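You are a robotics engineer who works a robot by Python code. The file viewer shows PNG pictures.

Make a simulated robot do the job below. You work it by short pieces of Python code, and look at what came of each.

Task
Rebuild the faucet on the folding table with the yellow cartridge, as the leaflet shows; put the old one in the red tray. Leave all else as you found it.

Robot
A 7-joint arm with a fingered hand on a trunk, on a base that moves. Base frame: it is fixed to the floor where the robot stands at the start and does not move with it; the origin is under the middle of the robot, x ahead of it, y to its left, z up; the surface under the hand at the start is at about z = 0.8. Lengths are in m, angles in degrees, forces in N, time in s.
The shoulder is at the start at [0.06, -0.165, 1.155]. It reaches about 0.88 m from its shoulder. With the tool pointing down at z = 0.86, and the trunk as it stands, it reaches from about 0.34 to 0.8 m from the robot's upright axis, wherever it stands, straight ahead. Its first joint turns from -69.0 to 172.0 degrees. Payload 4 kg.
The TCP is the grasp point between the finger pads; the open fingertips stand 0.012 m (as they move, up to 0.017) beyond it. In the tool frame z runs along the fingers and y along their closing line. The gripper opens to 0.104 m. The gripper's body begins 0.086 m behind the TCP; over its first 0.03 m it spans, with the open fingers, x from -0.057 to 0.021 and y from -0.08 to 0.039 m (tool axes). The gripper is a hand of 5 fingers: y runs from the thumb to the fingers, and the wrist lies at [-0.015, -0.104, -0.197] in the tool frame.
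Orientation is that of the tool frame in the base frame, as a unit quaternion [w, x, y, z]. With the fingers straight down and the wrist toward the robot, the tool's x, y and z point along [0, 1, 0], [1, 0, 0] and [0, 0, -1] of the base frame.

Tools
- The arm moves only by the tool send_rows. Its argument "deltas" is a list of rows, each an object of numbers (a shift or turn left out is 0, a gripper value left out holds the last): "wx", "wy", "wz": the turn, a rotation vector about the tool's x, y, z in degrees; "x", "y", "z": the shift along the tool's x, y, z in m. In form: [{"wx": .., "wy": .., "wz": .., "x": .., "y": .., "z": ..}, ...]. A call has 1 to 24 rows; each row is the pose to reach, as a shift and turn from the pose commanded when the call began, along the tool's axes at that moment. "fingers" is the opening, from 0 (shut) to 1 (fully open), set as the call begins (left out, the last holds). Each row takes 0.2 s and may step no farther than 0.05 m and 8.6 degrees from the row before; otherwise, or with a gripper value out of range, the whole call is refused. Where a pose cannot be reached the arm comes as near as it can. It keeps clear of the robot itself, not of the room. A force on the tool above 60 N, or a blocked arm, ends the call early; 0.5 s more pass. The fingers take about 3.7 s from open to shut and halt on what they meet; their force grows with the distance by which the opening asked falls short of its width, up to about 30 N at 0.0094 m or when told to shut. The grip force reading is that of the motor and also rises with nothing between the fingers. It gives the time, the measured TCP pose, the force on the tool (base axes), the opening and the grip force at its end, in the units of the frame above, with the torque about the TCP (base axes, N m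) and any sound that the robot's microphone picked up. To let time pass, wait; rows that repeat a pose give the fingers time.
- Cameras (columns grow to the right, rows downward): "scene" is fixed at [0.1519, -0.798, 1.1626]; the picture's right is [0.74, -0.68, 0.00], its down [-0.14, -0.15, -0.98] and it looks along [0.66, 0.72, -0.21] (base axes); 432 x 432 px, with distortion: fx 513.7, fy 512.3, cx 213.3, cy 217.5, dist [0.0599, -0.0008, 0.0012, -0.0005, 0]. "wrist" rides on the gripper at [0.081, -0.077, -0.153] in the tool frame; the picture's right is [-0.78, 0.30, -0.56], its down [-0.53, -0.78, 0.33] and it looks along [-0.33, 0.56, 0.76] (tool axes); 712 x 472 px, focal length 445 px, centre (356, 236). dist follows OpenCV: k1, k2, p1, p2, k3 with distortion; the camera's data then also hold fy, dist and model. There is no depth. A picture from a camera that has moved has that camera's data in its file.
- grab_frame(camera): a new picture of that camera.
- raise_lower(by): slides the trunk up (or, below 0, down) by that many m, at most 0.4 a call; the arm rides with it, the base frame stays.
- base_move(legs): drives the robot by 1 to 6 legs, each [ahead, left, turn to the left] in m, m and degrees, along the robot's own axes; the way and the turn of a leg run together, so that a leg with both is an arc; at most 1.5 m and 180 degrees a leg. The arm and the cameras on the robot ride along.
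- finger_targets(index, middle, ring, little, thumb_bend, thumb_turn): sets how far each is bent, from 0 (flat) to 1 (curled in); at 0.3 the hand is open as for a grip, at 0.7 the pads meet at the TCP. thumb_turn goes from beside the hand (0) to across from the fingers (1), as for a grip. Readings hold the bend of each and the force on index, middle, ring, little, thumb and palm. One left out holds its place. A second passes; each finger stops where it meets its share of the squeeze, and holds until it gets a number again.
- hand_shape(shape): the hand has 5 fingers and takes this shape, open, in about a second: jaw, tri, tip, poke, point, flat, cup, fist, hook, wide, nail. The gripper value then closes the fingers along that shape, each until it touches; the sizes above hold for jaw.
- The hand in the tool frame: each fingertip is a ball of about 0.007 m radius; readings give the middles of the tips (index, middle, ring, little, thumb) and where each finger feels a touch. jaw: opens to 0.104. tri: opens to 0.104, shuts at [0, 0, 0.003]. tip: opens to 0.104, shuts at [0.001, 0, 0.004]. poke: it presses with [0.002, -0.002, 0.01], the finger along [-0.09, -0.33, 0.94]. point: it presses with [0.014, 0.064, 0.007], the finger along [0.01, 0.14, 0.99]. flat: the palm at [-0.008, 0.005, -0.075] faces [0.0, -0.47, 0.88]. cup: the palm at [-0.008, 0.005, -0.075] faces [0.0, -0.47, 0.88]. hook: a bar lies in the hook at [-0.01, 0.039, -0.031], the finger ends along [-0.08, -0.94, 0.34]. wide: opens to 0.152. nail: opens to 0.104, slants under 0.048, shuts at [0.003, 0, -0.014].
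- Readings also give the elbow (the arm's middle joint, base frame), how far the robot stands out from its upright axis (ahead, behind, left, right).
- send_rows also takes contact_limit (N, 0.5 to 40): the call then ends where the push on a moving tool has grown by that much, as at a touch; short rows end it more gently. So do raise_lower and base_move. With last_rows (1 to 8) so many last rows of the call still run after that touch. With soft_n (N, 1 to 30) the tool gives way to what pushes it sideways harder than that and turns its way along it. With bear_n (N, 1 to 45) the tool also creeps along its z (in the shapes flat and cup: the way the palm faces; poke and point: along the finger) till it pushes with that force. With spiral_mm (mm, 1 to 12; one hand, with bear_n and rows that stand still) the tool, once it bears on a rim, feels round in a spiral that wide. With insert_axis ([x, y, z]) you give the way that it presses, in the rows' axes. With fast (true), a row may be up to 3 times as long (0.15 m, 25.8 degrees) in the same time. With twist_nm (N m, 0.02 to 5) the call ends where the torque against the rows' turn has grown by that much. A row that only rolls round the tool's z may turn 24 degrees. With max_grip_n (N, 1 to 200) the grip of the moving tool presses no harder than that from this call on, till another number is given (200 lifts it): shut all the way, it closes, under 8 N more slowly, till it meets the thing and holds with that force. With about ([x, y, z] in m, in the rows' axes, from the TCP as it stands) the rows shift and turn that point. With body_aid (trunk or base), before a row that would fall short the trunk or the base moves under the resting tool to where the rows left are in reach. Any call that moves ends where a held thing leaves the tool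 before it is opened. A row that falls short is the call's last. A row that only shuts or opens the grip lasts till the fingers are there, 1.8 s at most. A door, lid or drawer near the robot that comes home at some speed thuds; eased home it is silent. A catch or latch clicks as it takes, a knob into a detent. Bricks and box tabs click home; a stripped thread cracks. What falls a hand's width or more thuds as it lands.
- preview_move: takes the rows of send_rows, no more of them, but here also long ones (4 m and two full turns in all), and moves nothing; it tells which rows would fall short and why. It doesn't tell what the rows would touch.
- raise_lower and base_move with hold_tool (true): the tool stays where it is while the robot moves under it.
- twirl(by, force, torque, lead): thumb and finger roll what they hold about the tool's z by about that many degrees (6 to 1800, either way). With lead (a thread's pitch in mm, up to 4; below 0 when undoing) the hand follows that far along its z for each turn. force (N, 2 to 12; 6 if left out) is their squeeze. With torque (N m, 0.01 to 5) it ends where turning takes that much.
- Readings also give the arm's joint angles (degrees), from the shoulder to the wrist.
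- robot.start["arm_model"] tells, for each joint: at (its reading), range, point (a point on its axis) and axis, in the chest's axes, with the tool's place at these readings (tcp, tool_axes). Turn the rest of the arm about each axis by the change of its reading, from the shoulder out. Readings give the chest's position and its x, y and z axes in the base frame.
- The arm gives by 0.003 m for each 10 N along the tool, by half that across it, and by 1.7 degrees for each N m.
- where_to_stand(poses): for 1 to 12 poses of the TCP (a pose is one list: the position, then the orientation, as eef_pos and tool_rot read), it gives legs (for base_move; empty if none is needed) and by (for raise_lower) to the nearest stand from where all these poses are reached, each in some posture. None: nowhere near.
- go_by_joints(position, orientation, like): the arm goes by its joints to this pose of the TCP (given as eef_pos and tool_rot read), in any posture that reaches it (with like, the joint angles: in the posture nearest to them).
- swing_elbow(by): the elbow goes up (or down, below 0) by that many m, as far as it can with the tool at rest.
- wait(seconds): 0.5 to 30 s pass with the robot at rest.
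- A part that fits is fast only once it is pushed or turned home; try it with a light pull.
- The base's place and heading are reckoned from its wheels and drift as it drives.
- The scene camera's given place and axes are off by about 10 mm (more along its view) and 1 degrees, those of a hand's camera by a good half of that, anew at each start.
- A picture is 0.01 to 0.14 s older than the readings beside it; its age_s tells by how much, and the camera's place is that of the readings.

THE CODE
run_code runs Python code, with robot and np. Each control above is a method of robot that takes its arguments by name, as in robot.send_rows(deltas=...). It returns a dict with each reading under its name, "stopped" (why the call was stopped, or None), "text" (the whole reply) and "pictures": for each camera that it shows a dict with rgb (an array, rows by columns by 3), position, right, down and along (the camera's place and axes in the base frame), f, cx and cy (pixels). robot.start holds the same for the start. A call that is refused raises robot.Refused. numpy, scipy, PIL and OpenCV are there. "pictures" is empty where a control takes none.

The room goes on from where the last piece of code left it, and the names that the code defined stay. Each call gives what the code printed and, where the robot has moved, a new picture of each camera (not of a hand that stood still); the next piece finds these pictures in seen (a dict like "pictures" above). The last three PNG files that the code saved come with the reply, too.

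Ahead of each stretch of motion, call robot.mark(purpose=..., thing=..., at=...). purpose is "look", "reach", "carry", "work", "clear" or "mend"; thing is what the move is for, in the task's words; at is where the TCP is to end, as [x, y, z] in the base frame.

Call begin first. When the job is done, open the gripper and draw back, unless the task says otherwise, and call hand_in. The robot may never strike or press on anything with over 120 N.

Request:
begin()

```text
The code runs in /workdir/runs/start0.
clock: 0.0
eef_pos: [0.4085, -0.3195, 1.1387]
tool_rot: [0.001, 0.708, 0.706, -0.001]
force: [-1.0, -0.6, -0.5]
moment: [0.01, -0.01, -0.02]
finger_gap: 0.1037
grasp_force: 0.0
shape: jaw
bend: [0.3, 0.3, 0.3, 0.3, 0.3, 0.97]
finger forces: [0.1, 0.0, 0.1, 0.0, 0.0, 0.1]
fingertips: [[0.0067, 0.0581, 0.0038], [-0.0111, 0.0591, 0.0042], [-0.0279, 0.0596, -0.0001], [-0.0434, 0.0575, -0.0182], [0.0, -0.0596, 0.0019]]
joint angles: [21.9, 112.4, -1.7, 121.7, 100.9, -64.5, 32.0]
elbow: [0.0298, -0.479, 1.2834]
trunk travel left (down, up): [-0.65, 0.26]
robot x, y, heading: [0.0013, -0.0012, 0.2]
stands out: [0.485, 0.242, 0.242, 0.549]
chest position: [-0.0107, 0.008, 1.1579]
chest axes: [[1.0, 0.0001, 0.0097], [0.0, 1.0, -0.0071], [-0.0097, 0.0071, 0.9999]]
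at 0 s; pictures: scene, wrist
```

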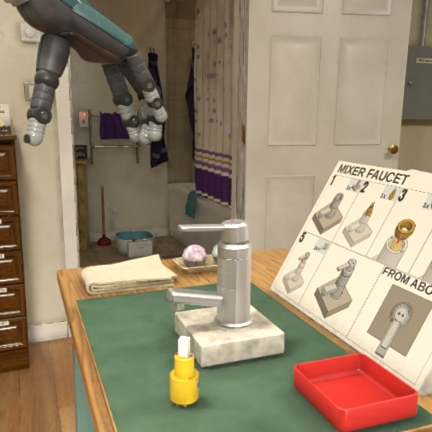

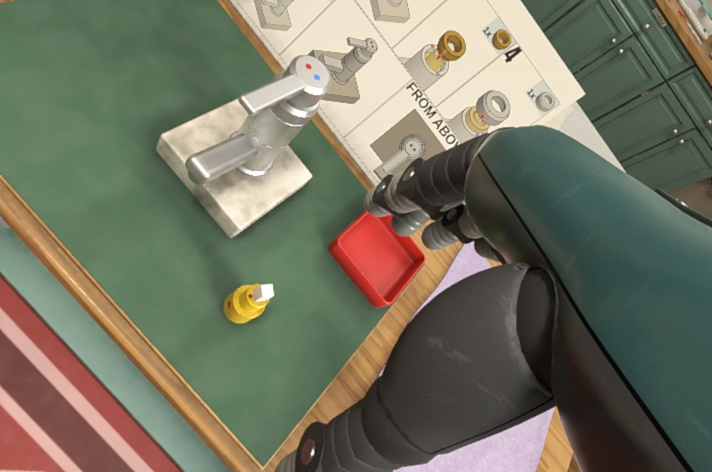

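```python
from PIL import Image
import json
print(robot.start.keys())
for k,v in robot.start.items():
    if k not in('pictures','text'): print(k,v)
P=robot.start['pictures']
for c in P:
    print(c,{k:v for k,v in P[c].items() if k!='rgb'})
def crop(p,box,s,name):
    im=Image.fromarray(p['rgb'] if isinstance(p,dict) else p).crop(box)
    im=im.resize((int(im.width*s),int(im.height*s)),Image.LANCZOS); im.save(name)
crop(P['scene'],(260,150,432,400),5,'a.png')
crop(P['wrist'],(230,0,600,220),4,'b.png')
crop(P['scene'],(140,200,320,420),5,'c.png')
```

```text
dict_keys(['stopped', 'text', 'clock', 'eef_pos', 'tool_rot', 'force', 'moment', 'finger_gap', 'grasp_force', 'shape', 'bend', 'finger forces', 'fingertips', 'joint angles', 'elbow', 'trunk travel left (down, up)', 'robot x, y, heading', 'stands out', 'chest position', 'chest axes', 'pictures', 'arm_model'])
stopped None
clock 0.0
eef_pos [0.4085, -0.3195, 1.1387]
tool_rot [0.001, 0.708, 0.706, -0.001]
force [-1.0, -0.6, -0.5]
moment [0.01, -0.01, -0.02]
finger_gap 0.1037
grasp_force 0.0
shape jaw
bend [0.3, 0.3, 0.3, 0.3, 0.3, 0.97]
finger forces [0.1, 0.0, 0.1, 0.0, 0.0, 0.1]
fingertips [[0.0067, 0.0581, 0.0038], [-0.0111, 0.0591, 0.0042], [-0.0279, 0.0596, -0.0001], [-0.0434, 0.0575, -0.0182], [0.0, -0.0596, 0.0019]]
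joint angles [21.9, 112.4, -1.7, 121.7, 100.9, -64.5, 32.0]
elbow [0.0298, -0.479, 1.2834]
trunk travel left (down, up) [-0.65, 0.26]
robot x, y, heading [0.0013, -0.0012, 0.2]
stands out [0.485, 0.242, 0.242, 0.549]
chest position [-0.0107, 0.008, 1.1579]
chest axes [[1.0, 0.0001, 0.0097], [0.0, 1.0, -0.0071], [-0.0097, 0.0071, 0.9999]]
arm_model {'at': [21.94, 112.37, -1.66, 121.66, 100.88, -64.5, 31.99], 'range': [[-66.0, 170.0], [-23.0, 147.0], [-147.0, 147.0], [2.0, 144.0], [-164.0, 164.0], [-115.0, 115.0], [-172.0, 172.0]], 'point': [[0.0711, -0.1031, -0.0052], [0.0711, -0.1731, -0.0057], [0.0569, -0.2677, 0.0298], [0.0427, -0.4886, 0.1194], [0.1397, -0.4559, 0.1398], [0.3297, -0.3525, 0.1629], [0.362, -0.352, 0.1184]], 'axis': [[-0.0001, -1.0, -0.0071], [-0.9311, 0.0026, -0.3646], [-0.1389, -0.9272, 0.3479], [-0.3101, 0.3743, 0.8739], [0.8734, 0.4752, 0.1063], [0.4273, -0.8526, 0.3008], [0.5869, 0.0085, -0.8096]], 'slides': [False, False, False, False, False, False, False], 'tcp': [0.4305, -0.3353, -0.0361], 'tool_axes': [[0.0019, 0.9999, 0.0118], [0.9998, -0.0016, -0.0186], [-0.0185, 0.0119, -0.9998]]}
scene {'position': array([ 0.1519, -0.798 ,  1.1626]), 'right': array([ 0.7353, -0.6778,  0.    ]), 'down': array([-0.1394, -0.1512, -0.9786]), 'along': array([ 0.6633,  0.7195, -0.2056]), 'f': 513.7, 'cx': 213.3, 'cy': 217.5, 'fy': 512.3, 'dist': array([ 0.0599, -0.0008,  0.0012, -0.0005,  0.    ]), 'model': 'radial', 'age_s': 0.031}
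wrist {'position': array([ 0.332 , -0.2369,  1.2905]), 'right': array([ 0.2922, -0.7765,  0.5582]), 'down': array([-0.7777, -0.5327, -0.3339]), 'along': array([ 0.5566, -0.3366, -0.7595]), 'f': 444.6, 'cx': 356.0, 'cy': 236.0, 'age_s': 0.034}
at 0 s; pictures: a.png, b.png, c.png
```

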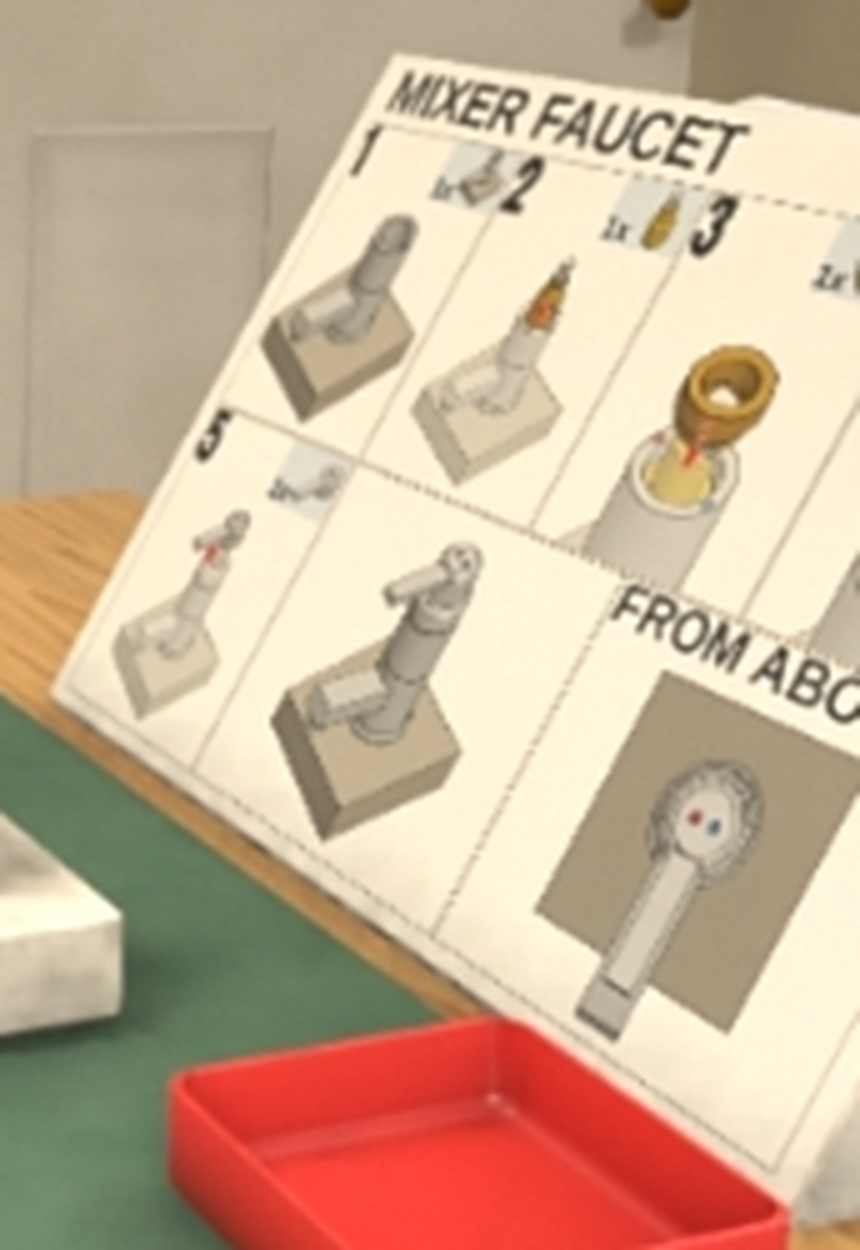

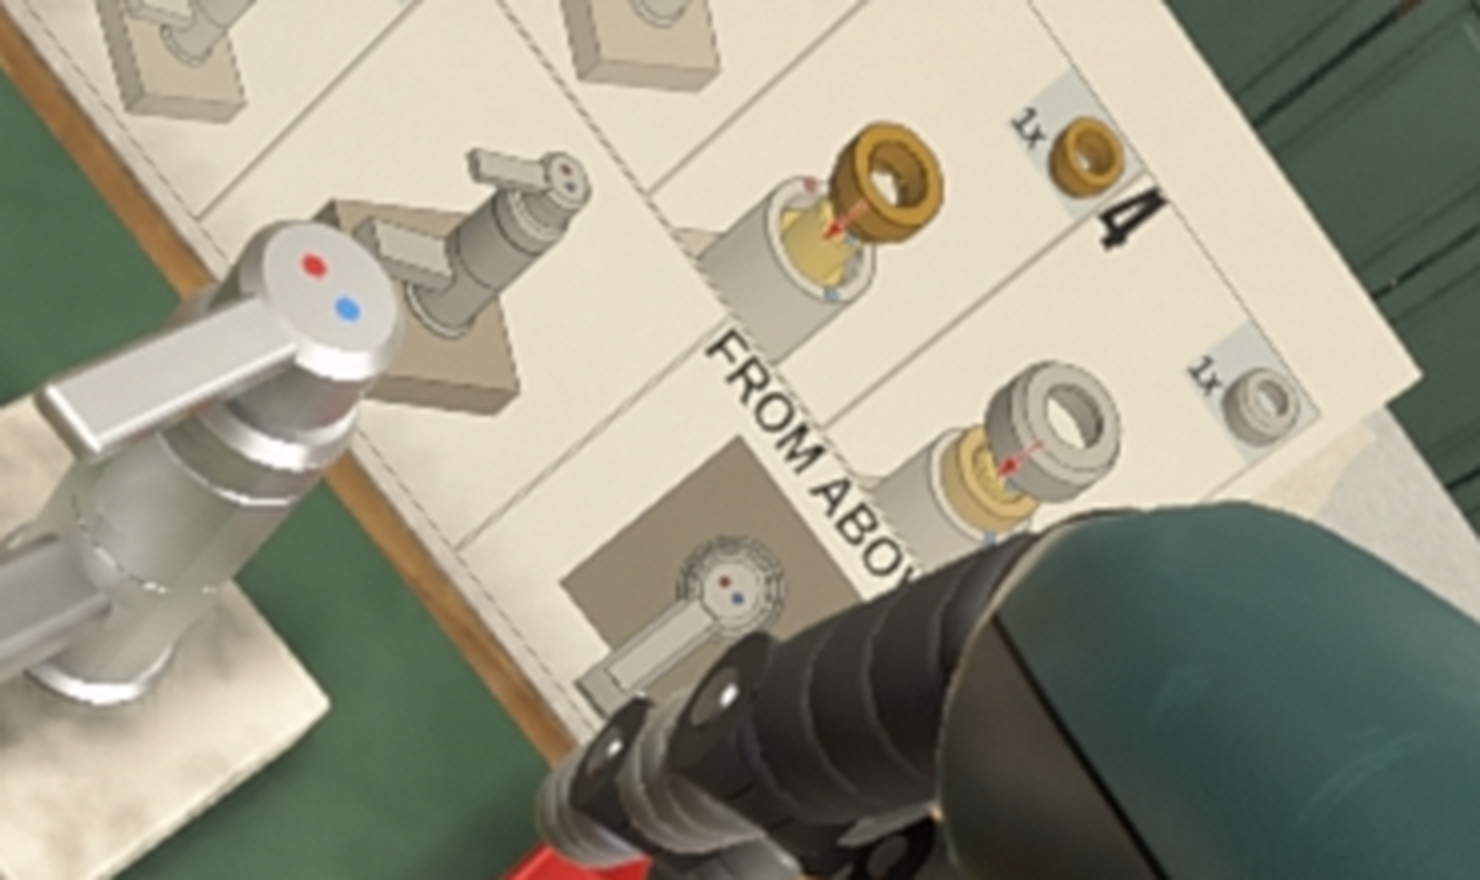

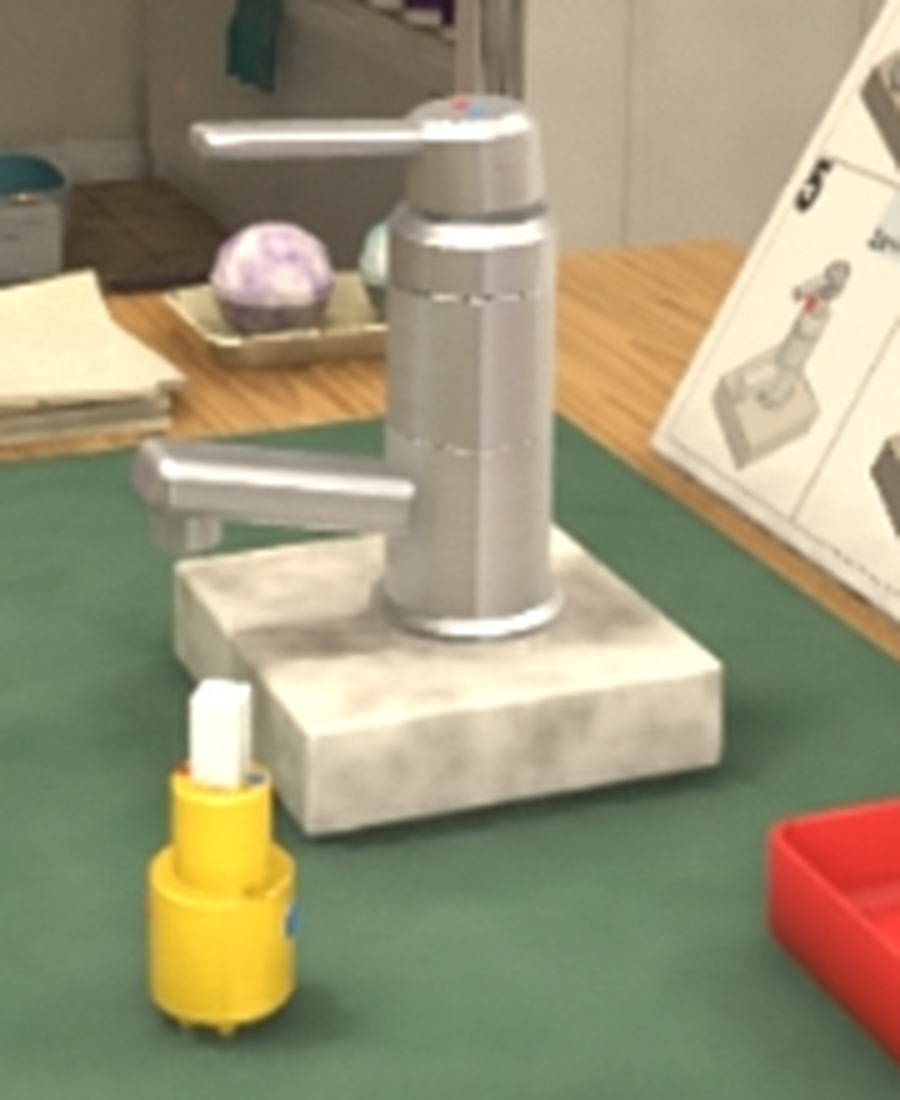

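```python
import cv2
from scipy.spatial.transform import Rotation as Rot
from PIL import ImageDraw
def ray(p,u,v):
    if 'dist' in p:
        K=np.array([[p['f'],0,p['cx']],[0,p.get('fy',p['f']),p['cy']],[0,0,1]])
        x,y=cv2.undistortPoints(np.array([[[u,v]]],float),K,np.array(p['dist']))[0,0]
    else: x,y=(u-p['cx'])/p['f'],(v-p['cy'])/p['f']
    d=x*np.array(p['right'])+y*np.array(p['down'])+np.array(p['along'])
    return np.array(p['position']),d/np.linalg.norm(d)
def proj(p,X):
    X=np.atleast_2d(X)-p['position']
    c=np.stack([X@p['right'],X@p['down'],X@p['along']],1)
    K=np.array([[p['f'],0,p['cx']],[0,p.get('fy',p['f']),p['cy']],[0,0,1]])
    uv,_=cv2.projectPoints(c,np.zeros(3),np.zeros(3),K,np.array(p.get('dist',np.zeros(5)),float))
    return uv[:,0].squeeze()
def tri(*obs):
    A=np.zeros((3,3));b=np.zeros(3);rs=[]
    for p,u,v in obs:
        o,d=ray(p,u,v);M=np.eye(3)-np.outer(d,d);A+=M;b+=M@o;rs.append((o,M))
    X=np.linalg.solve(A,b)
    return X.round(4),[round(float(np.linalg.norm(M@(X-o))),4) for o,M in rs]
def onz(p,u,v,z):
    o,d=ray(p,u,v);return (o+d*(z-o[2])/d[2]).round(4)
def gcrop(p,box,s,name,step=10,pts=None):
    im=Image.fromarray(p['rgb'] if isinstance(p,dict) else p).crop(box)
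    im=im.resize((int(im.width*s),int(im.height*s)),Image.BICUBIC)
    d=ImageDraw.Draw(im)
    for u in range((box[0]//step+1)*step,box[2],step):
        x=(u-box[0]+.5)*s; d.line([(x,0),(x,8)],fill=(255,0,255)); d.text((x+2,8),str(u),fill=(255,0,255))
        for v in range((box[1]//step+1)*step,box[3],step):
            y=(v-box[1]+.5)*s; d.ellipse([x-1,y-1,x+1,y+1],fill=(255,0,255))
    for v in range((box[1]//step+1)*step,box[3],step):
        y=(v-box[1]+.5)*s; d.line([(0,y),(8,y)],fill=(255,0,255)); d.text((10,y-5),str(v),fill=(255,0,255))
    if pts is not None:
        for u,v in np.atleast_2d(pts):
            x=(u-box[0]+.5)*s;y=(v-box[1]+.5)*s; d.ellipse([x-1.5,y-1.5,x+1.5,y+1.5],fill=(0,255,255))
    im.save(name)
def avg(cam,n=6):
    ps=[robot.grab_frame(camera=cam)['pictures'][cam] for i in range(n)]
    p=dict(ps[-1]); p['rgb']=np.mean([q['rgb'].astype(float) for q in ps],0).round().astype(np.uint8); return p
S0=avg('scene');W0=avg('wrist')
gcrop(S0,(160,210,300,375),7,'a.png')
gcrop(W0,(150,40,340,245),6,'b.png')
gcrop(W0,(210,270,290,335),12,'c.png')
```

```text
at 0 s; pictures: a.png, b.png, c.png
```

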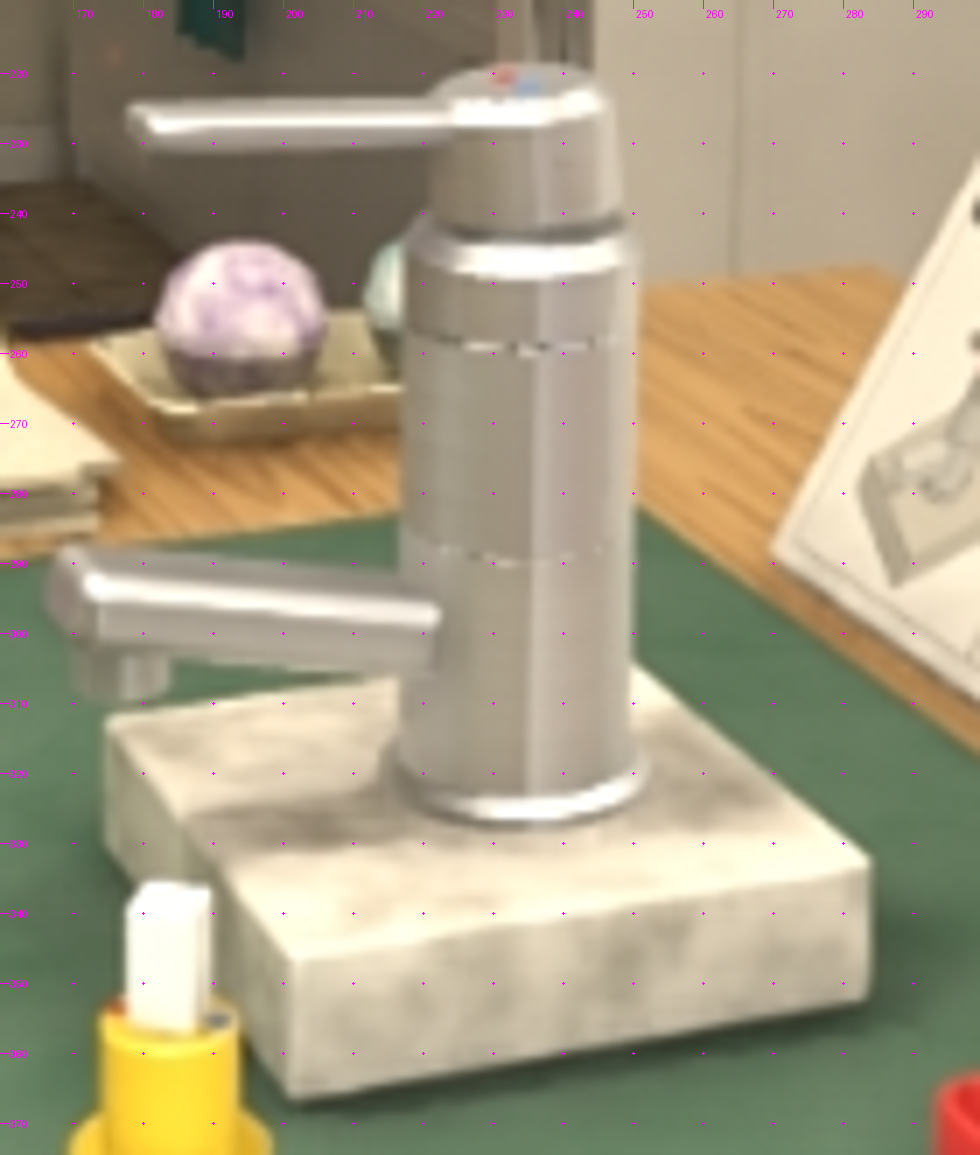

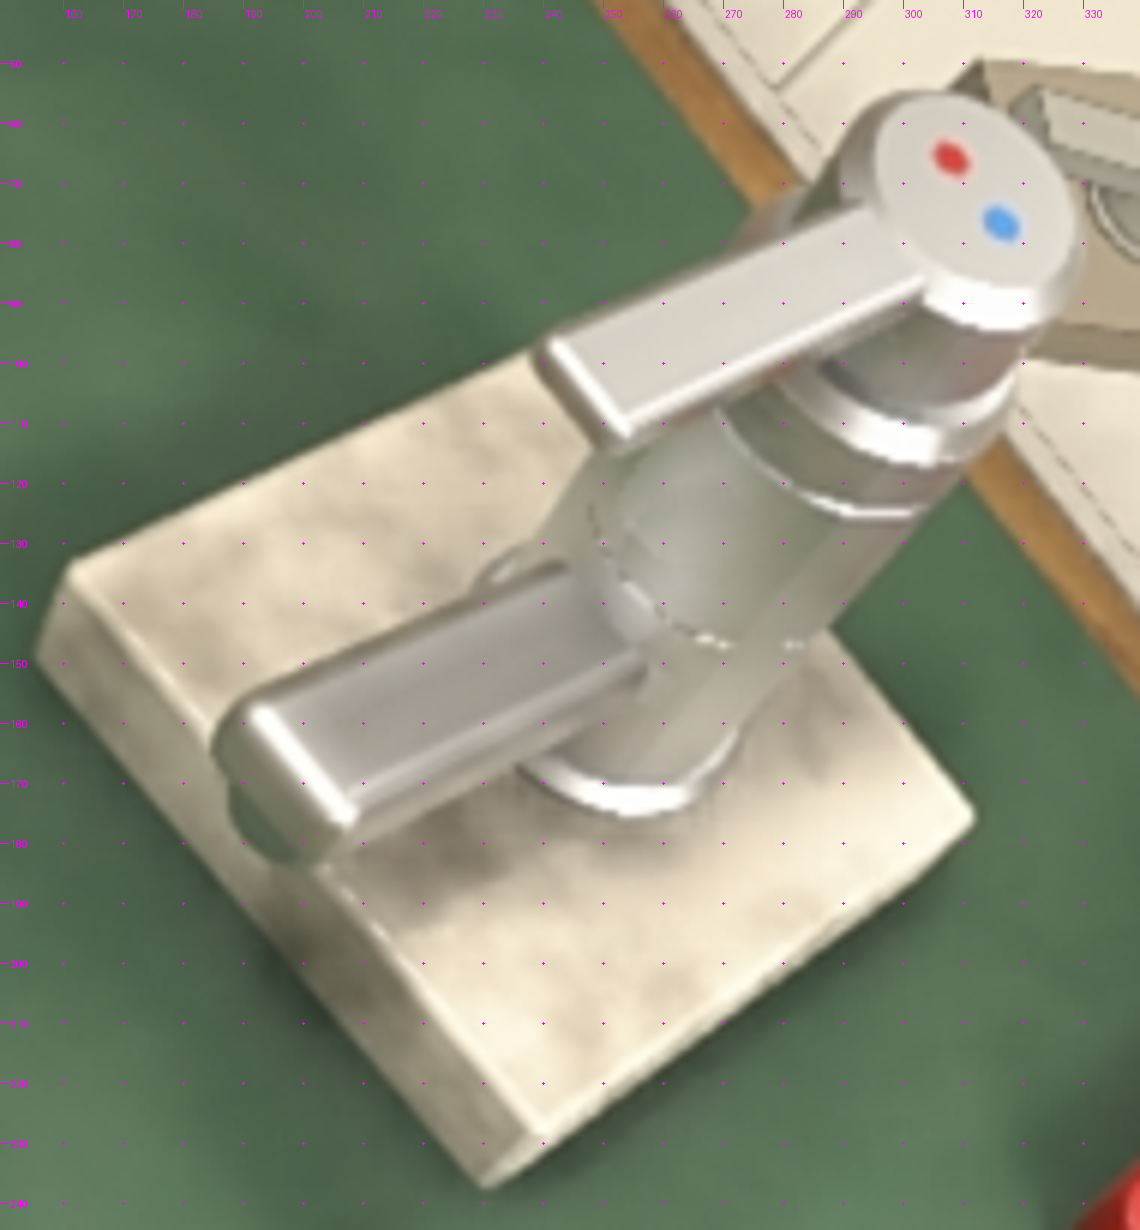

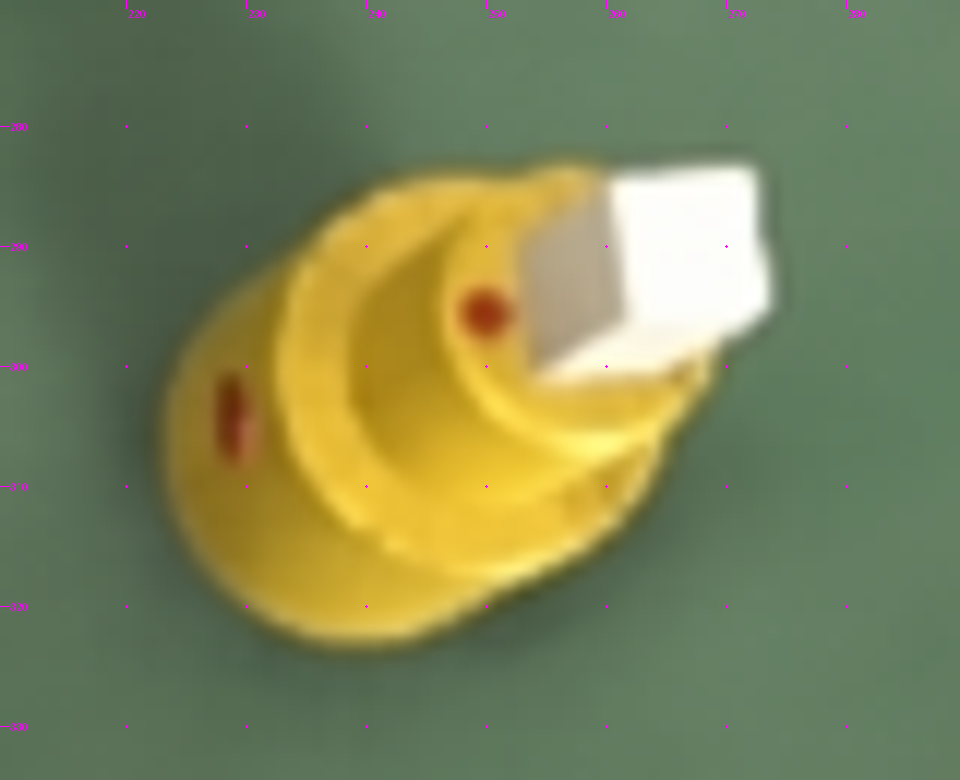

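```python
pairs={'red':((231.7,220.4),(308.1,65.8)),'blue':((235,222.1),(316.3,76.7)),
'slab_tl':((174.7,312),(160.8,134.2)),'slab_tn':((201.5,346.7),(239.8,229)),'slab_tr':((283.8,332.3),(312,175.6)),
'slab_bn':((201.5,366.5),(230.5,237.8)),'slab_bl':((174.7,329.5),(155.3,148.8)),
'lever_n':((181.3,226.8),(253.8,111.3)),'spout_n':((173,293.3),(207.3,176))}
for k,(s,w) in pairs.items(): print(k,tri((S0,*s),(W0,*w)))
gcrop(S0,(160,330,210,412),12,'a.png',5)
gcrop(S0,(285,345,425,432),7,'b.png')
gcrop(W0,(320,200,435,315),8,'c.png')
```

```text
red (array([ 0.6846, -0.2587,  0.9971]), [0.0025, 0.0025])
blue (array([ 0.6798, -0.2705,  0.9971]), [0.0025, 0.0025])
slab_tl (array([ 0.6331, -0.1771,  0.8387]), [0.0054, 0.0054])
slab_tn (array([ 0.5828, -0.3014,  0.8401]), [0.0042, 0.0042])
slab_tr (array([ 0.7055, -0.3478,  0.8401]), [0.0022, 0.0022])
slab_bn (array([ 0.5826, -0.3013,  0.8107]), [0.0044, 0.0044])
slab_bl (array([ 0.6314, -0.1785,  0.8095]), [0.0055, 0.0055])
lever_n (array([ 0.5987, -0.2417,  0.9968]), [0.004, 0.004])
spout_n (array([ 0.581 , -0.241 ,  0.9011]), [0.005, 0.005])
at 0 s; pictures: a.png, b.png, c.png
```

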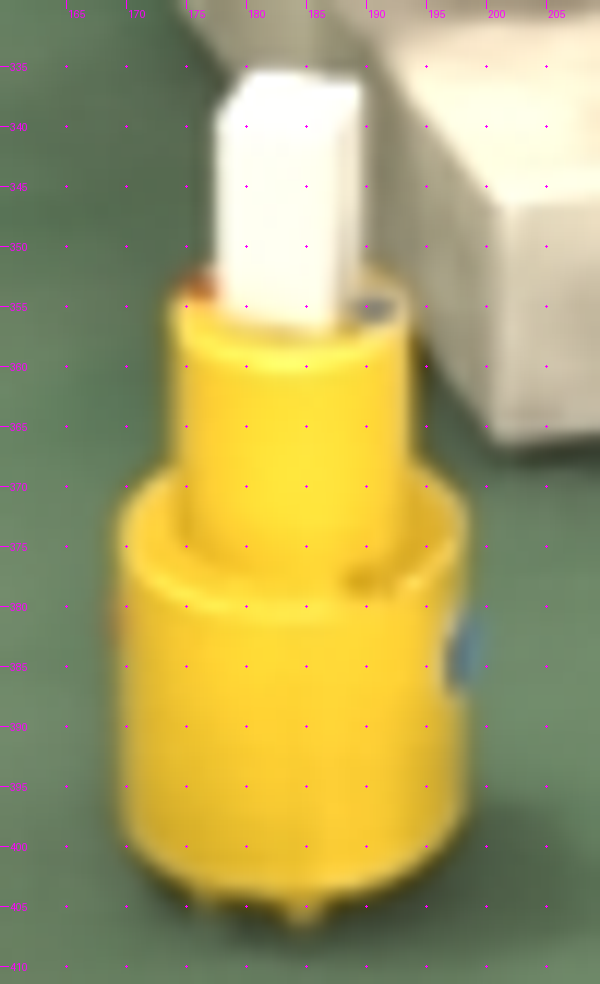

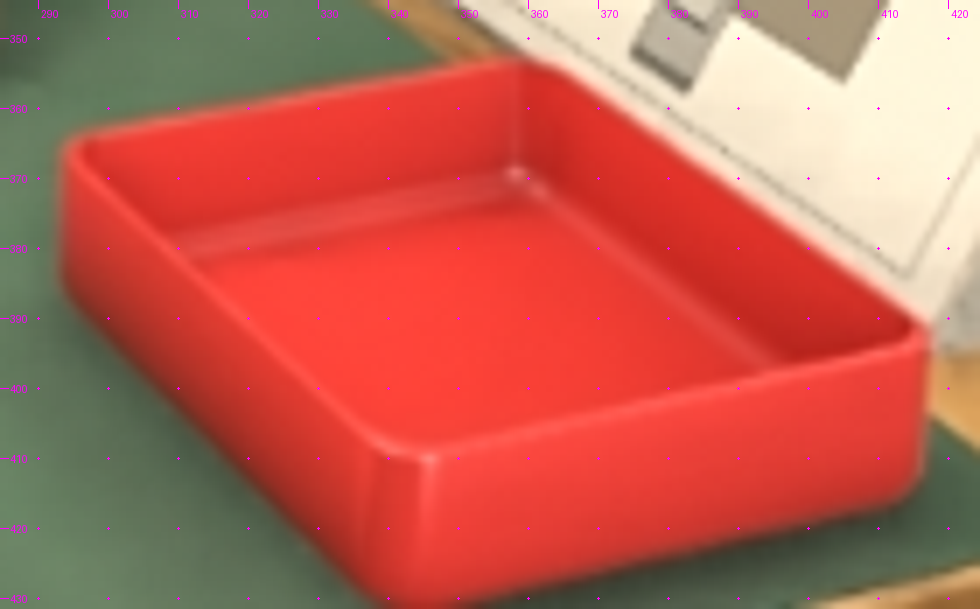

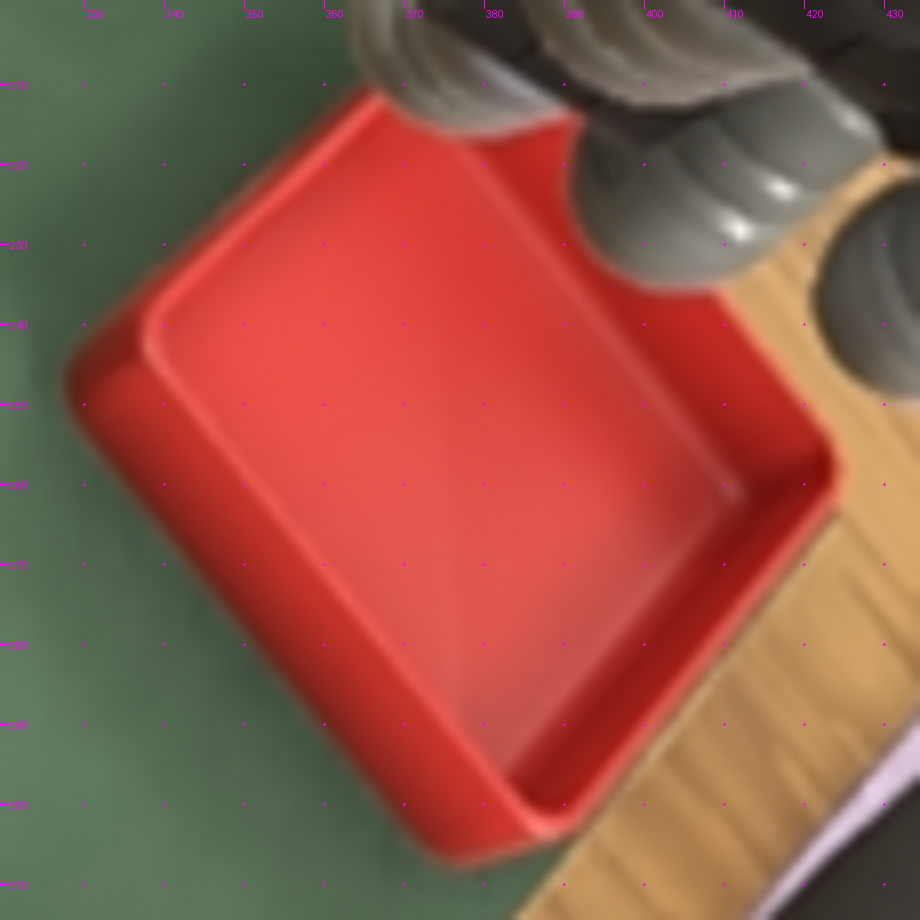

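```python
print('cart red',tri((S0,176.2,353.6),(W0,250,295.6)))
print('stem top',tri((S0,183.5,337.6),(W0,267.1,289.5)))
for s,w in [((295,365.5),(338,241.5)),((343,409.5),(388,303)),((416.5,391.5),(424.5,258))]: print('tray',tri((S0,*s),(W0,*w)))
for uv in [(0,178),(263,467),(390,305),(218,0),(0,215),(235,470)]: print('mat',uv,onz(W0,*uv,0.81))
for uv in [(77,300),(250,282),(97,431),(58,270),(270,288),(420,392)]: print('matS',uv,onz(S0,*uv,0.81))
def Rq(q): return Rot.from_quat([q[1],q[2],q[3],q[0]])
def qR(R):
    q=R.as_quat(); return [float(q[3]),float(q[0]),float(q[1]),float(q[2])]
R0=Rot.from_matrix(np.array([[0,1,0],[1,0,0],[0,0,-1.]]).T)
def RY(yaw): return Rot.from_euler('z',yaw,degrees=True)*R0
def yaw_of(R):
    y=R.as_matrix()[:,1]; return np.degrees(np.arctan2(y[1],y[0]))
last=robot.start
cmd=[np.array(last['eef_pos']),Rq(last['tool_rot'])]
def row(p,R,base=None):
    b=base or cmd
    d=b[1].inv().apply(np.array(p)-b[0]); w=(b[1].inv()*R).as_rotvec(degrees=True)
    return dict(x=float(d[0]),y=float(d[1]),z=float(d[2]),wx=float(w[0]),wy=float(w[1]),wz=float(w[2]))
for pos in [(0.682,-0.265,1.06),(0.682,-0.265,0.95),(0.50,-0.37,0.88),(0.5,-0.2,0.82)]:
  for yaw in [-60,-20,30,68,100,130,160]:
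    r=robot.preview_move(deltas=[row(pos,RY(yaw))]); print(pos,yaw,r['text'][:200].replace('\n',' '))
```

```text
cart red (array([ 0.5084, -0.3392,  0.8693]), [0.0044, 0.0044])
stem top (array([ 0.5139, -0.3468,  0.8908]), [0.0045, 0.0045])
tray (array([ 0.643 , -0.418 ,  0.8372]), [0.0023, 0.0023])
tray (array([ 0.604 , -0.5157,  0.8383]), [0.0014, 0.0014])
tray (array([ 0.6999, -0.5522,  0.8396]), [0.0001, 0.0001])
mat (0, 178) [ 0.5072 -0.0904  0.81  ]
mat (263, 467) [ 0.3738 -0.4433  0.81  ]
mat (390, 305) [ 0.6185 -0.5361  0.81  ]
mat (218, 0) [ 0.8909 -0.1179  0.81  ]
mat (0, 215) [ 0.477  -0.1117  0.81  ]
mat (235, 470) [ 0.3619 -0.4162  0.81  ]
matS (77, 300) [0.5874 0.0531 0.81  ]
matS (250, 282) [ 0.9011 -0.0982  0.81  ]
matS (97, 431) [ 0.4085 -0.3286  0.81  ]
matS (58, 270) [0.6469 0.2509 0.81  ]
matS (270, 288) [ 0.904  -0.1507  0.81  ]
matS (420, 392) [ 0.7522 -0.5332  0.81  ]
(0.682, -0.265, 1.06) -60 every row is in reach fingertips at the last pose, as now bent (base frame): [[0.718, -0.313, 1.055], [0.704, -0.322, 1.054], [0.689, -0.331, 1.058], [0.675, -0.337, 1.077], [0.654, -0.215, 1.056]]
(0.682, -0.265, 1.06) -20 every row is in reach fingertips at the last pose, as now bent (base frame): [[0.74, -0.28, 1.055], [0.736, -0.296, 1.054], [0.73, -0.312, 1.058], [0.723, -0.326, 1.077], [0.628, -0.246, 1.056]]
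(0.682, -0.265, 1.06) 30 every row is in reach fingertips at the last pose, as now bent (base frame): [[0.731, -0.232, 1.055], [0.74, -0.246, 1.054], [0.749, -0.261, 1.058], [0.755, -0.275, 1.077], [0.633, -0.295, 1.056]]
(0.682, -0.265, 1.06) 68 would fall short: row 1 (row 1: joint 1, 2 at its end (1 is at the shoulder); short by 0.005 m and 1.0 degrees; another posture of the arm reaches the last pose; with body_aid the robot looks for a pl
(0.682, -0.265, 1.06) 100 would fall short: row 1 (row 1: joint 1, 2, 5 at its end (1 is at the shoulder); short by 0.042 m and 14.0 degrees; no clear posture reaches the last pose from here; it does with the base 0.1 m ahead 
(0.682, -0.265, 1.06) 130 would fall short: row 1 (row 1: joint 1, 2 at its end (1 is at the shoulder); short by 0.068 m and 30.0 degrees; no clear posture reaches the last pose from here; it does with the base 0.2 m ahead and
(0.682, -0.265, 1.06) 160 would fall short: row 1 (row 1: joint 1, 2 at its end (1 is at the shoulder); short by 0.09 m and 49.0 degrees; no clear posture reaches the last pose from here; it does with the base 0.2 m ahead and 
(0.682, -0.265, 0.95) -60 would fall short: row 1 (row 1: joint 1, 2 at its end (1 is at the shoulder); short by 0.018 m and 3.0 degrees; another posture of the arm reaches the last pose; with body_aid the robot looks for a pl
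(0.682, -0.265, 0.95) -20 every row is in reach fingertips at the last pose, as now bent (base frame): [[0.74, -0.28, 0.945], [0.736, -0.296, 0.944], [0.73, -0.312, 0.948], [0.723, -0.326, 0.967], [0.628, -0.246, 0.946]]
(0.682, -0.265, 0.95) 30 every row is in reach fingertips at the last pose, as now bent (base frame): [[0.731, -0.232, 0.945], [0.74, -0.246, 0.944], [0.749, -0.261, 0.948], [0.755, -0.275, 0.967], [0.633, -0.295, 0.946]]
(0.682, -0.265, 0.95) 68 would fall short: row 1 (row 1: joint 1, 5 at its end (1 is at the shoulder); short by 0.032 m and 6.0 degrees; another posture of the arm reaches the last pose; with body_aid the robot looks for a pl
(0.682, -0.265, 0.95) 100 would fall short: row 1 (row 1: joint 1, 5 at its end (1 is at the shoulder); short by 0.066 m and 20.0 degrees; no clear posture reaches the last pose from here; it does with the base 0.1 m ahead and
(0.682, -0.265, 0.95) 130 would fall short: row 1 (row 1: joint 1, 5 at its end (1 is at the shoulder); short by 0.091 m and 35.0 degrees; no clear posture reaches the last pose from here; it does with the base 0.2 m ahead and
(0.682, -0.265, 0.95) 160 would fall short: row 1 (row 1: joint 1, 2, 5 at its end (1 is at the shoulder); short by 0.109 m and 51.0 degrees; no clear posture reaches the last pose from here; it does with the base 0.2 m ahead 
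(0.5, -0.37, 0.88) -60 every row is in reach fingertips at the last pose, as now bent (base frame): [[0.536, -0.418, 0.875], [0.522, -0.427, 0.874], [0.507, -0.436, 0.878], [0.493, -0.442, 0.897], [0.472, -0.32, 0.876]]
(0.5, -0.37, 0.88) -20 every row is in reach fingertips at the last pose, as now bent (base frame): [[0.558, -0.385, 0.875], [0.554, -0.401, 0.874], [0.548, -0.417, 0.878], [0.541, -0.431, 0.897], [0.446, -0.351, 0.876]]
(0.5, -0.37, 0.88) 30 every row is in reach fingertips at the last pose, as now bent (base frame): [[0.549, -0.337, 0.875], [0.558, -0.351, 0.874], [0.567, -0.366, 0.878], [0.573, -0.38, 0.897], [0.451, -0.4, 0.876]]
(0.5, -0.37, 0.88) 68 every row is in reach fingertips at the last pose, as now bent (base frame): [[0.518, -0.315, 0.875], [0.534, -0.32, 0.874], [0.55, -0.327, 0.878], [0.563, -0.334, 0.897], [0.48, -0.426, 0.876]]
(0.5, -0.37, 0.88) 100 every row is in reach fingertips at the last pose, as now bent (base frame): [[0.486, -0.315, 0.875], [0.502, -0.311, 0.874], [0.519, -0.308, 0.878], [0.534, -0.307, 0.897], [0.512, -0.429, 0.876]]
(0.5, -0.37, 0.88) 130 every row is in reach fingertips at the last pose, as now bent (base frame): [[0.46, -0.33, 0.875], [0.472, -0.319, 0.874], [0.485, -0.308, 0.878], [0.498, -0.3, 0.897], [0.54, -0.416, 0.876]]
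(0.5, -0.37, 0.88) 160 every row is in reach fingertips at the last pose, as now bent (base frame): [[0.445, -0.357, 0.875], [0.45, -0.34, 0.874], [0.456, -0.324, 0.878], [0.463, -0.311, 0.897], [0.557, -0.391, 0.876]]
(0.5, -0.2, 0.82) -60 would fall short: row 1 (row 1: joint 1, 2 at its end (1 is at the shoulder); short by 0.021 m and 4.0 degrees; another posture of the arm reaches the last pose; with body_aid the robot looks for a pl
(0.5, -0.2, 0.82) -20 every row is in reach fingertips at the last pose, as now bent (base frame): [[0.558, -0.215, 0.815], [0.554, -0.231, 0.814], [0.548, -0.247, 0.818], [0.541, -0.261, 0.837], [0.446, -0.181, 0.816]]
(0.5, -0.2, 0.82) 30 every row is in reach fingertips at the last pose, as now bent (base frame): [[0.549, -0.166, 0.815], [0.558, -0.181, 0.814], [0.567, -0.195, 0.818], [0.573, -0.209, 0.837], [0.451, -0.23, 0.816]]
(0.5, -0.2, 0.82) 68 every row is in reach fingertips at the last pose, as now bent (base frame): [[0.518, -0.145, 0.815], [0.534, -0.15, 0.814], [0.55, -0.156, 0.818], [0.563, -0.164, 0.837], [0.48, -0.255, 0.816]]
(0.5, -0.2, 0.82) 100 would fall short: row 1 (row 1: joint 1, 5 at its end (1 is at the shoulder); short by 0.017 m and 5.0 degrees; another posture of the arm reaches the last pose; with body_aid the robot looks for a pl
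(0.5, -0.2, 0.82) 130 would fall short: row 1 (row 1: joint 1, 5 at its end (1 is at the shoulder); short by 0.034 m and 12.0 degrees; another posture of the arm reaches the last pose; with body_aid the robot looks for a p
(0.5, -0.2, 0.82) 160 would fall short: row 1 (row 1: joint 1, 2 at its end (1 is at the shoulder); short by 0.047 m and 21.0 degrees; another posture of the arm reaches the last pose; with body_aid the robot looks for a p
at 0 s; pictures: scene, wrist
```

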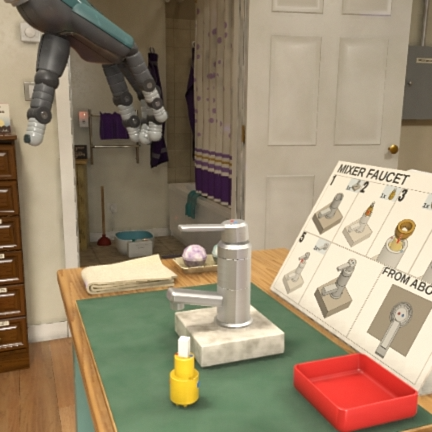

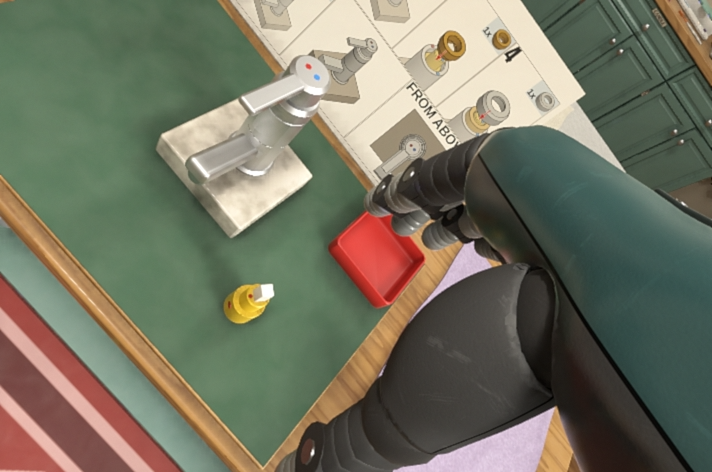

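```python
def PZ(p,y): return list(p)+qR(RY(y))
poses=[PZ((0.682,-0.265,1.07),68),PZ((0.682,-0.265,0.95),75),PZ((0.682,-0.265,0.95),-25),PZ((0.514,-0.347,0.87),30),PZ((0.514,-0.347,0.87),125),PZ((0.67,-0.485,0.87),30),PZ((0.53,-0.2,0.82),68),PZ((0.5,-0.26,0.82),30),PZ((0.58,-0.1,0.82),30)]
print(robot.where_to_stand(poses=poses)['text'])
print(robot.where_to_stand(poses=poses+[PZ((0.682,-0.265,0.95),100)])['text'])
AM=robot.start['arm_model']
from scipy.optimize import least_squares
def fk(q):
    R=np.eye(3);t=np.zeros(3);pts=[]
    for a0,p,ax,qi in zip(AM['at'],AM['point'],AM['axis'],q):
        p=np.array(p);pts.append(R@p+t)
        Ri=Rot.from_rotvec(np.array(ax)/np.linalg.norm(ax)*np.radians(qi-a0)).as_matrix()
        t=t+R@(p-Ri@p);R=R@Ri
    return R@np.array(AM['tcp'])+t,R@np.array(AM['tool_axes']).T,pts
rng=np.array(AM['range'])
def best_margin(p,R,chest):
    pc=np.array(p)-chest;Rm=R.as_matrix()
    def res(q):
        a,b,_=fk(q)
        m=np.minimum(q-rng[:,0],rng[:,1]-q)
        return np.r_[(a-pc)*1000,Rot.from_matrix(b.T@Rm).as_rotvec(degrees=True)*3,np.exp(-m/15)*3]
    s=least_squares(res,np.array(AM['at']),bounds=(rng[:,0],rng[:,1]))
    return np.round(s.x).astype(int),round(np.abs(s.fun[:6]).max(),1)
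for dx,dy in [(0,0),(0.1,0),(0.12,-0.04),(0.12,0.05)]:
    print(dx,dy)
    for pz in poses:
        print('  ',np.round(pz[:3],2),round(yaw_of(Rq(pz[3:]))),best_margin(pz[:3],Rq(pz[3:]),np.array([-0.0107+dx,0.008+dy,1.158])))
```

```text
legs: [[0.15, -0.075, 0.0]]
by: 0.0
legs: [[0.15, -0.075, 0.0]]
by: 0.0
0 0
   [ 0.68 -0.26  1.07] 68 (array([-66, 147,  50,  38, 158, -78, -74]), np.float64(1.2))
   [ 0.68 -0.26  0.95] 75 (array([ 89,  35, -84,  34, 121, -83, -78]), np.float64(0.0))
   [ 0.68 -0.26  0.95] -25 (array([ 93,  47, -95,  82,  58, -70,  66]), np.float64(0.0))
   [ 0.51 -0.35  0.87] 30 (array([ 46,  80, -54, 100,  90, -48, -15]), np.float64(0.0))
   [ 0.51 -0.35  0.87] 125 (array([  93,   54, -111,   60,  132,  -94, -124]), np.float64(0.0))
   [ 0.67 -0.48  0.87] 30 (array([ 76,  44, -62,  19, 103, -67, -65]), np.float64(0.1))
   [ 0.53 -0.2   0.82] 68 (array([ 60,  60, -71,  93, 101, -55, -47]), np.float64(0.0))
   [ 0.5  -0.26  0.82] 30 (array([ 46,  74, -61, 110,  70, -43,   6]), np.float64(0.0))
   [ 0.58 -0.1   0.82] 30 (array([ 65,  47, -78, 100,  55, -52,  27]), np.float64(0.0))
0.1 0
   [ 0.68 -0.26  1.07] 68 (array([-52, 128,  49,  75, 145, -67, -61]), np.float64(0.0))
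   [ 0.68 -0.26  0.95] 75 (array([ 85,  58, -82,  75, 118, -74, -62]), np.float64(0.0))
   [ 0.68 -0.26  0.95] -25 (array([-50, 132,  36, 107,  67, -55,  89]), np.float64(0.0))
   [ 0.51 -0.35  0.87] 30 (array([ 56,  98, -74, 118,  94, -35, -14]), np.float64(0.0))
   [ 0.51 -0.35  0.87] 125 (array([  93,   72, -108,   87,  126,  -90, -115]), np.float64(0.0))
   [ 0.67 -0.48  0.87] 30 (array([ 56,  70, -54,  64, 104, -60, -47]), np.float64(0.0))
   [ 0.53 -0.2   0.82] 68 (array([ 47,  74, -64, 114,  95, -49, -39]), np.float64(0.0))
   [ 0.5  -0.26  0.82] 30 (array([ 21,  89, -47, 127,  60, -33,  19]), np.float64(0.0))
   [ 0.58 -0.1   0.82] 30 (array([ 60,  57, -79, 120,  45, -55,  41]), np.float64(0.0))
0.12 -0.04
   [ 0.68 -0.26  1.07] 68 (array([-49, 127,  49,  84, 142, -62, -55]), np.float64(0.0))
   [ 0.68 -0.26  0.95] 75 (array([ 84,  59, -81,  84, 115, -70, -55]), np.float64(0.0))
   [ 0.68 -0.26  0.95] -25 (array([-51, 134,  39, 112,  65, -60,  96]), np.float64(0.0))
   [ 0.51 -0.35  0.87] 30 (array([ 55,  98, -74, 126,  82, -34,  -1]), np.float64(0.0))
   [ 0.51 -0.35  0.87] 125 (array([  90,   74, -104,   97,  124,  -86, -108]), np.float64(0.0))
   [ 0.67 -0.48  0.87] 30 (array([ 49,  74, -50,  77, 101, -56, -38]), np.float64(0.0))
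   [ 0.53 -0.2   0.82] 68 (array([ 49,  72, -68, 120,  87, -47, -28]), np.float64(0.0))
   [ 0.5  -0.26  0.82] 30 (array([ 14,  86, -41, 134,  49, -39,  30]), np.float64(0.0))
   [ 0.58 -0.1   0.82] 30 (array([ 62,  52, -84, 124,  39, -60,  50]), np.float64(0.0))
0.12 0.05
   [ 0.68 -0.26  1.07] 68 (array([-49, 122,  47,  74, 144, -71, -66]), np.float64(0.0))
   [ 0.68 -0.26  0.95] 75 (array([ 86,  63, -83,  74, 121, -76, -68]), np.float64(0.0))
   [ 0.68 -0.26  0.95] -25 (array([-44, 125,  29, 109,  66, -52,  84]), np.float64(0.0))
   [ 0.51 -0.35  0.87] 30 (array([ 64, 103, -83, 113, 106, -36, -31]), np.float64(0.0))
   [ 0.51 -0.35  0.87] 125 (array([  96,   77, -111,   84,  125,  -93, -122]), np.float64(0.0))
   [ 0.67 -0.48  0.87] 30 (array([ 54,  71, -51,  56, 108, -64, -56]), np.float64(0.0))
   [ 0.53 -0.2   0.82] 68 (array([ 23,  78, -39, 113, 101, -52, -49]), np.float64(0.0))
   [ 0.5  -0.26  0.82] 30 (array([ 43,  97, -73, 124,  74, -25,   3]), np.float64(0.0))
   [ 0.58 -0.1   0.82] 30 (array([ 53,  66, -73, 124,  48, -51,  34]), np.float64(0.0))
at 0 s; pictures: scene, wrist
```

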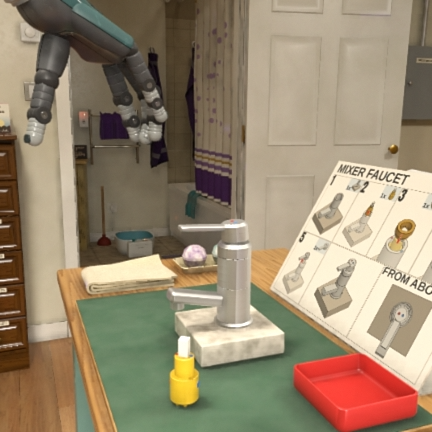

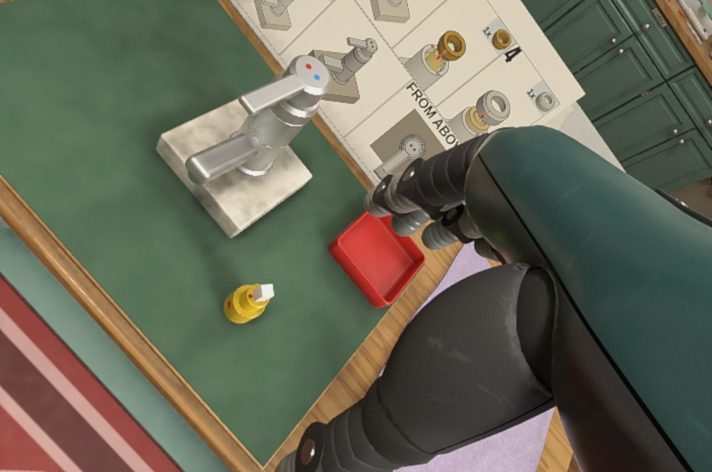

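```python
def show(r,keys=('clock','stopped','eef_pos','force','moment','finger_gap','grasp_force','finger forces','joint angles')):
    global last
    last=r
    print({k:r.get(k) for k in keys},'yaw',round(yaw_of(Rq(r['tool_rot'])),1),'zaxis',Rq(r['tool_rot']).as_matrix()[:2,2].round(4))
robot.mark(purpose='reach',thing='faucet lever',at=[0.54,-0.36,1.139])
r=robot.base_move(legs=[[0.13,-0.04,0]]);print(r['text']);last=r
W1=avg('wrist');S1=avg('scene');r1=r
crop(W1,(100,0,600,330),3,'a.png')
```

```text
clock: 1.9
eef_pos: [0.5487, -0.3618, 1.137]
tool_rot: [0.001, 0.708, 0.706, -0.001]
force: [-0.1, -0.4, -0.7]
moment: [0.0, -0.03, -0.01]
finger_gap: 0.1037
grasp_force: 0.0
shape: jaw
bend: [0.3, 0.3, 0.3, 0.3, 0.3, 0.97]
finger forces: [0.0, 0.0, 0.1, 0.1, 0.1, 0.0]
fingertips: [[0.0067, 0.0581, 0.0038], [-0.0111, 0.0591, 0.0042], [-0.0279, 0.0596, -0.0001], [-0.0434, 0.0575, -0.0182], [0.0, -0.0596, 0.0019]]
joint angles: [23.9, 113.2, -1.8, 124.0, 101.0, -64.9, 33.8]
elbow: [0.1622, -0.5189, 1.2869]
trunk travel left (down, up): [-0.65, 0.26]
robot x, y, heading: [0.138, -0.0391, -0.0]
stands out: [0.488, 0.24, 0.24, 0.561]
chest position: [0.1396, -0.0442, 1.1586]
chest axes: [[1.0, -0.0004, -0.0012], [0.0004, 1.0, 0.0038], [0.0012, -0.0038, 1.0]]
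at 2 s; pictures: scene, wrist, a.png
```

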